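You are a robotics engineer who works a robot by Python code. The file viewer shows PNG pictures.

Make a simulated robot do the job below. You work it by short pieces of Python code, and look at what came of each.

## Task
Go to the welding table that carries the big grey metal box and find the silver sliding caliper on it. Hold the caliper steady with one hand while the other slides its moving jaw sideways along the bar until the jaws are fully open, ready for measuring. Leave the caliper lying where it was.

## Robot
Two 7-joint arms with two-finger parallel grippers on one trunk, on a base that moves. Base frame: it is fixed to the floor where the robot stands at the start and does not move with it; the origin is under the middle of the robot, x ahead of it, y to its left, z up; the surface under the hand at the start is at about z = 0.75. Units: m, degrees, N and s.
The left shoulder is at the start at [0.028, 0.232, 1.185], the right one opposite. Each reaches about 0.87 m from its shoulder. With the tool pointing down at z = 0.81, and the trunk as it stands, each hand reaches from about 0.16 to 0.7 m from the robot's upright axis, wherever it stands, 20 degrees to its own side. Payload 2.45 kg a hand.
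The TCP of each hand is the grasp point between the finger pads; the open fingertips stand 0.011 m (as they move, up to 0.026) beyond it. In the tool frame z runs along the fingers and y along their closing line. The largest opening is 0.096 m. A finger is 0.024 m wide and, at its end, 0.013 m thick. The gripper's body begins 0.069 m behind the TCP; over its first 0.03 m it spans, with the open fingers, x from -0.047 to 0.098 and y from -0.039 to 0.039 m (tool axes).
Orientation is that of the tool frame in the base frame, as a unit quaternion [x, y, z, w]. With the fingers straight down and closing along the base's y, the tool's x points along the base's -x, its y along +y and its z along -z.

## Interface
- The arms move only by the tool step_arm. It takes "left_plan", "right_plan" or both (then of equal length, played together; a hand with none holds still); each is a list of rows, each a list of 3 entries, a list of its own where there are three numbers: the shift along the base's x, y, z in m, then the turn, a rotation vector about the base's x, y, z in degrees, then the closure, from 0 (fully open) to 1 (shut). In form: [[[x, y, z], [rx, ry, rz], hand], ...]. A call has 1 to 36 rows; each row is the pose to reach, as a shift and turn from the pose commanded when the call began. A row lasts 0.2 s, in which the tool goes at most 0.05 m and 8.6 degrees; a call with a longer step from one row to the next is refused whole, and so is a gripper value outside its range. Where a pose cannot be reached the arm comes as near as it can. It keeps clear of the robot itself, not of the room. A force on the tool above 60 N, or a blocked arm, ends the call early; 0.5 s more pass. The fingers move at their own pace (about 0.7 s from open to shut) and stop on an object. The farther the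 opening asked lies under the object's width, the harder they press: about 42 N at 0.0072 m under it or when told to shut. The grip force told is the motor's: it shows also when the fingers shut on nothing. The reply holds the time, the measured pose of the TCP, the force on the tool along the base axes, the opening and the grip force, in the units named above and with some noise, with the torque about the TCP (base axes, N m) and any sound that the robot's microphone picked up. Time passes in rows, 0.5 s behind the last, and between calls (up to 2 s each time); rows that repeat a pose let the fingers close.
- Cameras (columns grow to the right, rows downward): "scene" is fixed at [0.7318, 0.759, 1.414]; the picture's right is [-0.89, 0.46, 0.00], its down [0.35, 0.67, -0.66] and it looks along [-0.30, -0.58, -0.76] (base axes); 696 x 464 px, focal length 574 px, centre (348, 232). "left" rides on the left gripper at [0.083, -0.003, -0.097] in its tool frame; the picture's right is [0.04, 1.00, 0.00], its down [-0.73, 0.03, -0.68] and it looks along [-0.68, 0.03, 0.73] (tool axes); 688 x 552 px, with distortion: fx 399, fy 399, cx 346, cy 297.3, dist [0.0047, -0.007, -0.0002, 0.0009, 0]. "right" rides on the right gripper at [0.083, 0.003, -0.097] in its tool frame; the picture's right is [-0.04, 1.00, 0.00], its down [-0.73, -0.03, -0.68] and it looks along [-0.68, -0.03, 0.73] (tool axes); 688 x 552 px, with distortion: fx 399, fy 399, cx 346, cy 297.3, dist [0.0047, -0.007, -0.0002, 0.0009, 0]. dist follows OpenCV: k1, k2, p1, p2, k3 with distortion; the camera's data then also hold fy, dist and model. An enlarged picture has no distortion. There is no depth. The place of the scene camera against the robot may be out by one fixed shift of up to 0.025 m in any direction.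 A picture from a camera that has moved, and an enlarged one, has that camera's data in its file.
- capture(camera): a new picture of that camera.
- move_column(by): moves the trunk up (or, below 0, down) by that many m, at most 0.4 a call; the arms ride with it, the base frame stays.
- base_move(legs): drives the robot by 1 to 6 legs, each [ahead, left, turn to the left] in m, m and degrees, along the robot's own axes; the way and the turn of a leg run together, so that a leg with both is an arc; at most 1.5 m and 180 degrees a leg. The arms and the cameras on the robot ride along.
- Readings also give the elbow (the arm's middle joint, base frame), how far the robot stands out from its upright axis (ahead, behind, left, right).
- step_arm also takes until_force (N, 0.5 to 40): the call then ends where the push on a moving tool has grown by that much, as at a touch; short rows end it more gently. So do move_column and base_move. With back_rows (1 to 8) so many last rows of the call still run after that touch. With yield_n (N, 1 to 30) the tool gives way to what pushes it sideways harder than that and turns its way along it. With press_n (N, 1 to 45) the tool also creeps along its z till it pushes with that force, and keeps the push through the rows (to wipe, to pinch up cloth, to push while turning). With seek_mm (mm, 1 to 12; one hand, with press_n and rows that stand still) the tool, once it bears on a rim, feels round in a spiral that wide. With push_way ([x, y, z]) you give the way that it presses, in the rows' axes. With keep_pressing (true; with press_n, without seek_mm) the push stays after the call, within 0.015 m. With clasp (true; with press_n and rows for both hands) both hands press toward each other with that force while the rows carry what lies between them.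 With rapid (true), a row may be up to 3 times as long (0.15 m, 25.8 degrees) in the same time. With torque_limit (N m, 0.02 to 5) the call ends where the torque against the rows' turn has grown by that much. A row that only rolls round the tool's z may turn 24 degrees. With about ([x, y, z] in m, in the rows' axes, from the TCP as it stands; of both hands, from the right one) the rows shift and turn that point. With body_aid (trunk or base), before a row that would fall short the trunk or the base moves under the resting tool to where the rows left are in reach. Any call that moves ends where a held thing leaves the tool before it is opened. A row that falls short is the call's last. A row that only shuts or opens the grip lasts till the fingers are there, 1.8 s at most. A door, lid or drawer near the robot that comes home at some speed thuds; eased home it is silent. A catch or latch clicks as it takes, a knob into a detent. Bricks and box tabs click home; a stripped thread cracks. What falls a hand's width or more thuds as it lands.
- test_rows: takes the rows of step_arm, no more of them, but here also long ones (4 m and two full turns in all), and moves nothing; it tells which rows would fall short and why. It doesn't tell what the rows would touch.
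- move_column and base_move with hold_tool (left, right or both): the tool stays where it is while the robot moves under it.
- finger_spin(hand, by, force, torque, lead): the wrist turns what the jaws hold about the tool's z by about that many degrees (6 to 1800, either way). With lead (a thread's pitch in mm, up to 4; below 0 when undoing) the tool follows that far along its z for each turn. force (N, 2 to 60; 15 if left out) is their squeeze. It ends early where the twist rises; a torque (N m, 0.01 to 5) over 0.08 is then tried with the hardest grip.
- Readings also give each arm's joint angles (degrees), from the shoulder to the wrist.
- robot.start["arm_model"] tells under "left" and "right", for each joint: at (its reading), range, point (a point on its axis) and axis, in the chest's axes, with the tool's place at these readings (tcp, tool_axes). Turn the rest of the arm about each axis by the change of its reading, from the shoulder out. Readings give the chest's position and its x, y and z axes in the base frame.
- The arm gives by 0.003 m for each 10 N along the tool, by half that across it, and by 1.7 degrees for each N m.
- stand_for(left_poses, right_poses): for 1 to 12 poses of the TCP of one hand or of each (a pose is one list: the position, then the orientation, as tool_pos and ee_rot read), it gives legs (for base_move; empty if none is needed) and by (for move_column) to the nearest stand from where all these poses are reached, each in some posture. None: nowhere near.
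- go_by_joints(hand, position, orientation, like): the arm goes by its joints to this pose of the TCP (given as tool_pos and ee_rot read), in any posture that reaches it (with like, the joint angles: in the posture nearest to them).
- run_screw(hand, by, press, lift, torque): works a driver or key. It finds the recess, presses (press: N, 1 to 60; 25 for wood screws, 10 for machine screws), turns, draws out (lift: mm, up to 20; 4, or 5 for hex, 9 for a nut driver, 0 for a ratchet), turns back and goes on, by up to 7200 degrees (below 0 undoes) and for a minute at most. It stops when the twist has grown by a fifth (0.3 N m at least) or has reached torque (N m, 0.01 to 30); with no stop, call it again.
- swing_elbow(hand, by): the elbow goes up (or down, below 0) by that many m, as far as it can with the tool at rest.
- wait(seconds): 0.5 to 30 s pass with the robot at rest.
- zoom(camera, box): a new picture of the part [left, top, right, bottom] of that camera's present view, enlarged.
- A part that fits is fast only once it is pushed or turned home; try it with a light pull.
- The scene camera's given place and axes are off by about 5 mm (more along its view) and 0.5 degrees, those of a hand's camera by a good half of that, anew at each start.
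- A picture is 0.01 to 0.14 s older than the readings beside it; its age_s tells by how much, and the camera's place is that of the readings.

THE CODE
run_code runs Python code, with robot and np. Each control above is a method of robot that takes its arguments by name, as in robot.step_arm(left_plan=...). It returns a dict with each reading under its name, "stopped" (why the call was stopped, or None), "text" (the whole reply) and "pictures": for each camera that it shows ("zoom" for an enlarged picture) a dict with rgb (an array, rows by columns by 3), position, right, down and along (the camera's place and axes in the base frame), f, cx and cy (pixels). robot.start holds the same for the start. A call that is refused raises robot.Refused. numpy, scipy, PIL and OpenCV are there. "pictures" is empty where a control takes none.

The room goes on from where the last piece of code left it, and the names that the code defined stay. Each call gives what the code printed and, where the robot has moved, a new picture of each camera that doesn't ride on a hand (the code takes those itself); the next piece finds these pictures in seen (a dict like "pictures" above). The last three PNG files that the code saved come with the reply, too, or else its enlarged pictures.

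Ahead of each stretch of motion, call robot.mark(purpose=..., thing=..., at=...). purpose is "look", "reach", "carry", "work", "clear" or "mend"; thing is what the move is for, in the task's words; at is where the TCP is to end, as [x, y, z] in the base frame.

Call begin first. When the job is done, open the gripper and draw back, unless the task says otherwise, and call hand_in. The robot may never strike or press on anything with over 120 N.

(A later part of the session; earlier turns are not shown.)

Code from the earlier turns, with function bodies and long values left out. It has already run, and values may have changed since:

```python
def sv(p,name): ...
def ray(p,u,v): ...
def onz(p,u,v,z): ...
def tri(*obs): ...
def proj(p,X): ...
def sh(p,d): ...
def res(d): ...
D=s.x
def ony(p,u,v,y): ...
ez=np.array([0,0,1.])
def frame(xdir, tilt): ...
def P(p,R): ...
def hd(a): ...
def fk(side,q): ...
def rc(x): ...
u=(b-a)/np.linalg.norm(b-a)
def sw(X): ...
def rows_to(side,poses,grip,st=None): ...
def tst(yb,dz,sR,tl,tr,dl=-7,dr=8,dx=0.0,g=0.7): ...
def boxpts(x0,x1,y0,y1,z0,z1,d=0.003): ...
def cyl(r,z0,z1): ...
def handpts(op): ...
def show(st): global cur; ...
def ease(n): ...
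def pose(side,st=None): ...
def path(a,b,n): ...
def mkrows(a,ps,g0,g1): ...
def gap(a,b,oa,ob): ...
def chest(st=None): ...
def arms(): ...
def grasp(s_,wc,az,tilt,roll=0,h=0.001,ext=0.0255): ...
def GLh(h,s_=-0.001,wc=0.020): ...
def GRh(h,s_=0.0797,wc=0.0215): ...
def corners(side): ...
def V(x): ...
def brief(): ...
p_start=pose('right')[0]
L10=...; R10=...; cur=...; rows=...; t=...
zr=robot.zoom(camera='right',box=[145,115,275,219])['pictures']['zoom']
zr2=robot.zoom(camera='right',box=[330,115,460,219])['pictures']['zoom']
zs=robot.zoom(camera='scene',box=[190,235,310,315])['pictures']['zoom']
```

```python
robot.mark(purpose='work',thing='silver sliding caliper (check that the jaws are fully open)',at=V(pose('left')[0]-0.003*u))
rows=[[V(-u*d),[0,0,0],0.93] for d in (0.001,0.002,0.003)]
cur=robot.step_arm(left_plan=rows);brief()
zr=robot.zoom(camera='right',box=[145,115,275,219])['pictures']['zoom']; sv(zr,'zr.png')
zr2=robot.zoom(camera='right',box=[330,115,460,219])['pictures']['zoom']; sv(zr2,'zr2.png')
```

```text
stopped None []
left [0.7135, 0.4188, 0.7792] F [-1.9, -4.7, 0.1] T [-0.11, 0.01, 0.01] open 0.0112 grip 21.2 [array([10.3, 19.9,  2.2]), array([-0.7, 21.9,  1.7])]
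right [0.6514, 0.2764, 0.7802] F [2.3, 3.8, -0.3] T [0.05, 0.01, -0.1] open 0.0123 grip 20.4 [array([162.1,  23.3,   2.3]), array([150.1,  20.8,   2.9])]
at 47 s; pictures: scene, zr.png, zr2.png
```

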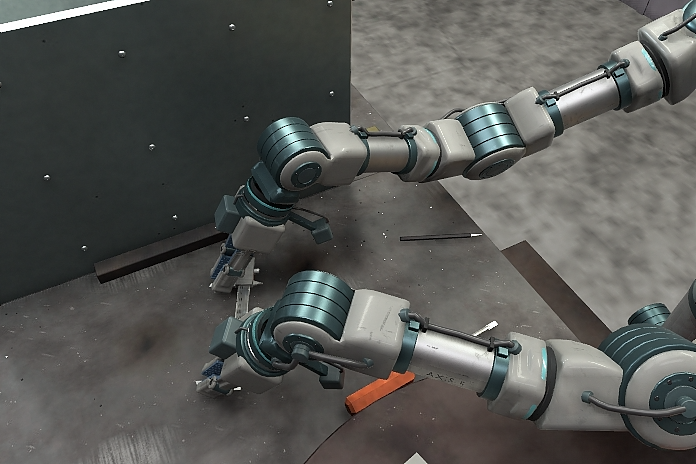

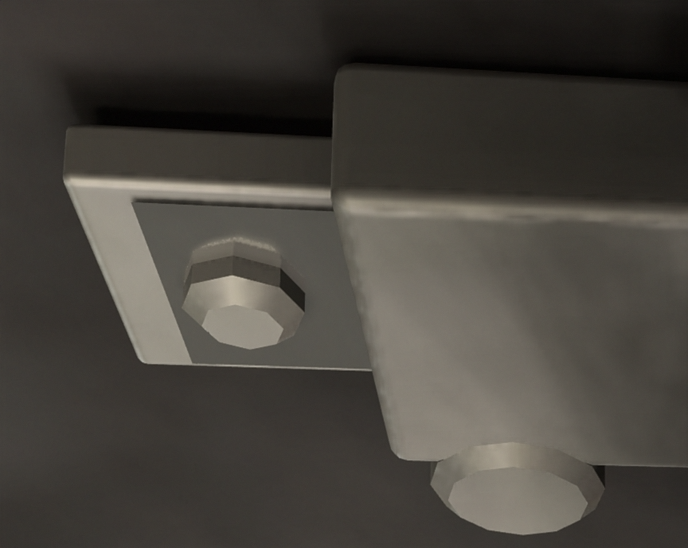

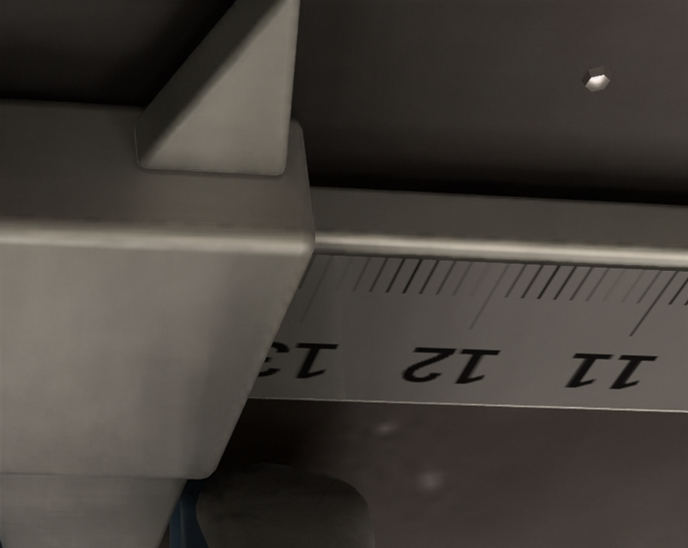

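```python
dL=np.array([-0.033,0.027,0.15]);dR=np.array([-0.02,0.025,0.15])
robot.mark(purpose='clear',thing='silver sliding caliper',at=V(pose('right')[0]+dR))
def clear(d,g0):
    z=-0.001*ez
    rows=[[V(z),[0,0,0],g0],[V(z),[0,0,0],0.85],[V(z),[0,0,0],0.73],[V(z*0.5),[0,0,0],0.73]]
    t=np.arange(1,11)/10;e=3*t**2-2*t**3
    for a in e:
        b=np.clip((a-0.1)/0.9,0,1)**1.5
        rows.append([[float(d[0]*b),float(d[1]*b),float(d[2]*a)],[0,0,0],0.73])
    return rows
rl,rr=clear(dL,0.93),clear(dR,0.92)
for rws in(rl,rr):
    for i,g in zip(range(-5,0),(0.68,0.62,0.56,0.5,0.5)): rws[i][2]=g
t=robot.test_rows(left_plan=rl,right_plan=rr);print(t['text'])
if t['text'].startswith('every'):
    cur=robot.step_arm(left_plan=rl,right_plan=rr);print(cur['text']);arms()
    zs=robot.zoom(camera='scene',box=[160,240,320,400])['pictures']['zoom']; sv(zs,'zs.png')
    zs2=robot.zoom(camera='scene',box=[190,240,300,313])['pictures']['zoom']; sv(zs2,'zs2.png')
```

```text
every row is in reach
clock: 50.9
left_tool_pos: [0.6816, 0.448, 0.9283]
left_ee_rot: [0.281, 0.907, -0.112, 0.294]
left_ft_force: [0.0, 0.3, 0.4]
left_ft_torque: [-0.02, 0.01, 0.03]
left_opening: 0.0475
left_gripper_force: 0.0
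left_joint angles: [95.3, 2.4, -42.1, 53.8, 42.5, -83.4, 14.7]
left_elbow: [0.3769, 0.7308, 0.9611]
right_tool_pos: [0.631, 0.3014, 0.9312]
right_ee_rot: [0.119, 0.957, -0.005, 0.265]
right_ft_force: [0.2, 0.4, -0.2]
right_ft_torque: [0.01, -0.04, 0.01]
right_opening: 0.0476
right_gripper_force: 0.1
right_joint angles: [88.8, 1.4, -20.9, 60.5, 18.7, -100.4, 18.8]
right_elbow: [0.2589, 0.2903, 0.9276]
left joints allow a turn about the tool's z of: [190.0, -180.0]
right joints allow a turn about the tool's z of: [180.0, -210.0]
trunk travel left (down, up): [-0.163, 0.404]
robot x, y, heading: [-0.0763, 0.6149, -14.6]
stands out: [0.813, 0.299, 0.306, 0.297]
chest position: [-0.0212, 0.6016, 0.9955]
chest axes: [[0.9373, -0.2403, -0.2524], [0.2484, 0.9687, 0.0004], [0.2444, -0.063, 0.9676]]
stops so far: 2
left sh [0.0514 0.8198 0.9931] wr [0.5802 0.5221 1.0999] len 0.616 elbow off [ 0.0536  0.0641 -0.0869] forearm axis to box 0.347
right sh [-0.0643  0.3696  0.9919] wr [0.5217 0.3127 1.1116] len 0.601 elbow off [ 0.0209 -0.05   -0.126 ] forearm axis to box 0.127
at 51 s; pictures: scene, zs.png, zs2.png
```

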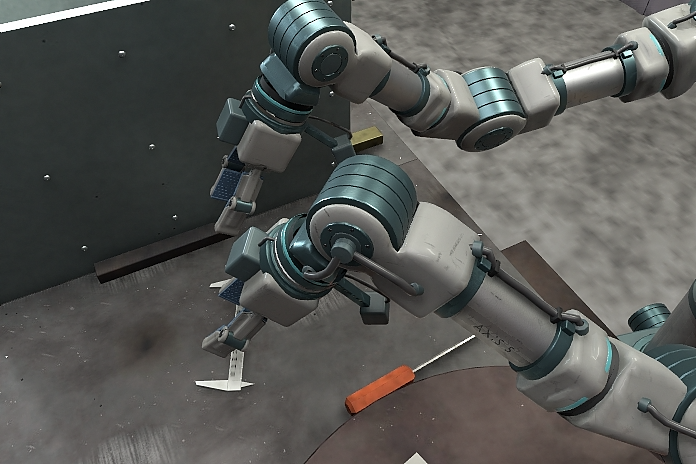

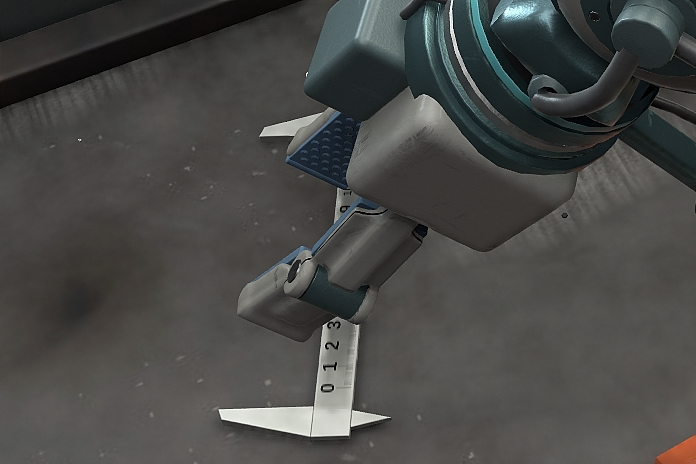

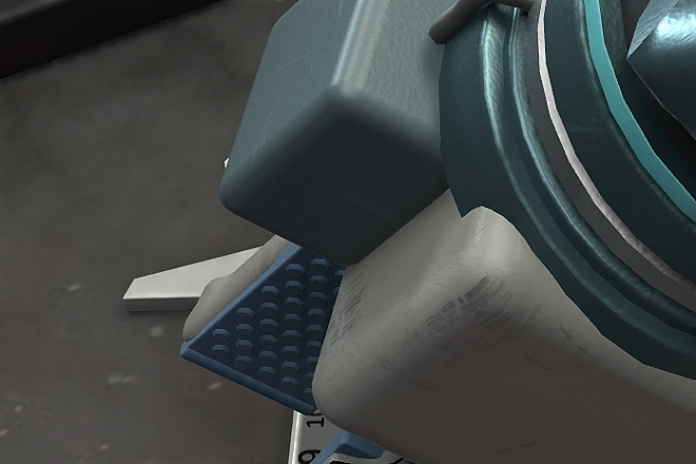

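```python
Zs=sh(zs,D);Zs2=sh(zs2,D)
a=sw(onz(Zs,218,409,.755));b=sw(onz(Zs2,123,298,.755));c=sw(onz(Zs,391,417,.755))
print('fixed tip',a.round(1),'moving tip',b.round(1),'gap',np.linalg.norm(b-a).round(1),'turn',np.degrees(np.arctan2(b[1]-a[1],b[0]-a[0])).round(1),'small tip',c.round(1))
```

```text
fixed tip [ 5.9 48.   5. ] moving tip [146.9  47.    5. ] gap 141.0 turn -0.4 small tip [ -0.8 -25.2   5. ]
at 51 s; pictures: none, as the robot has not moved
```

Request:
hand_in()

```text
Handed in.
```

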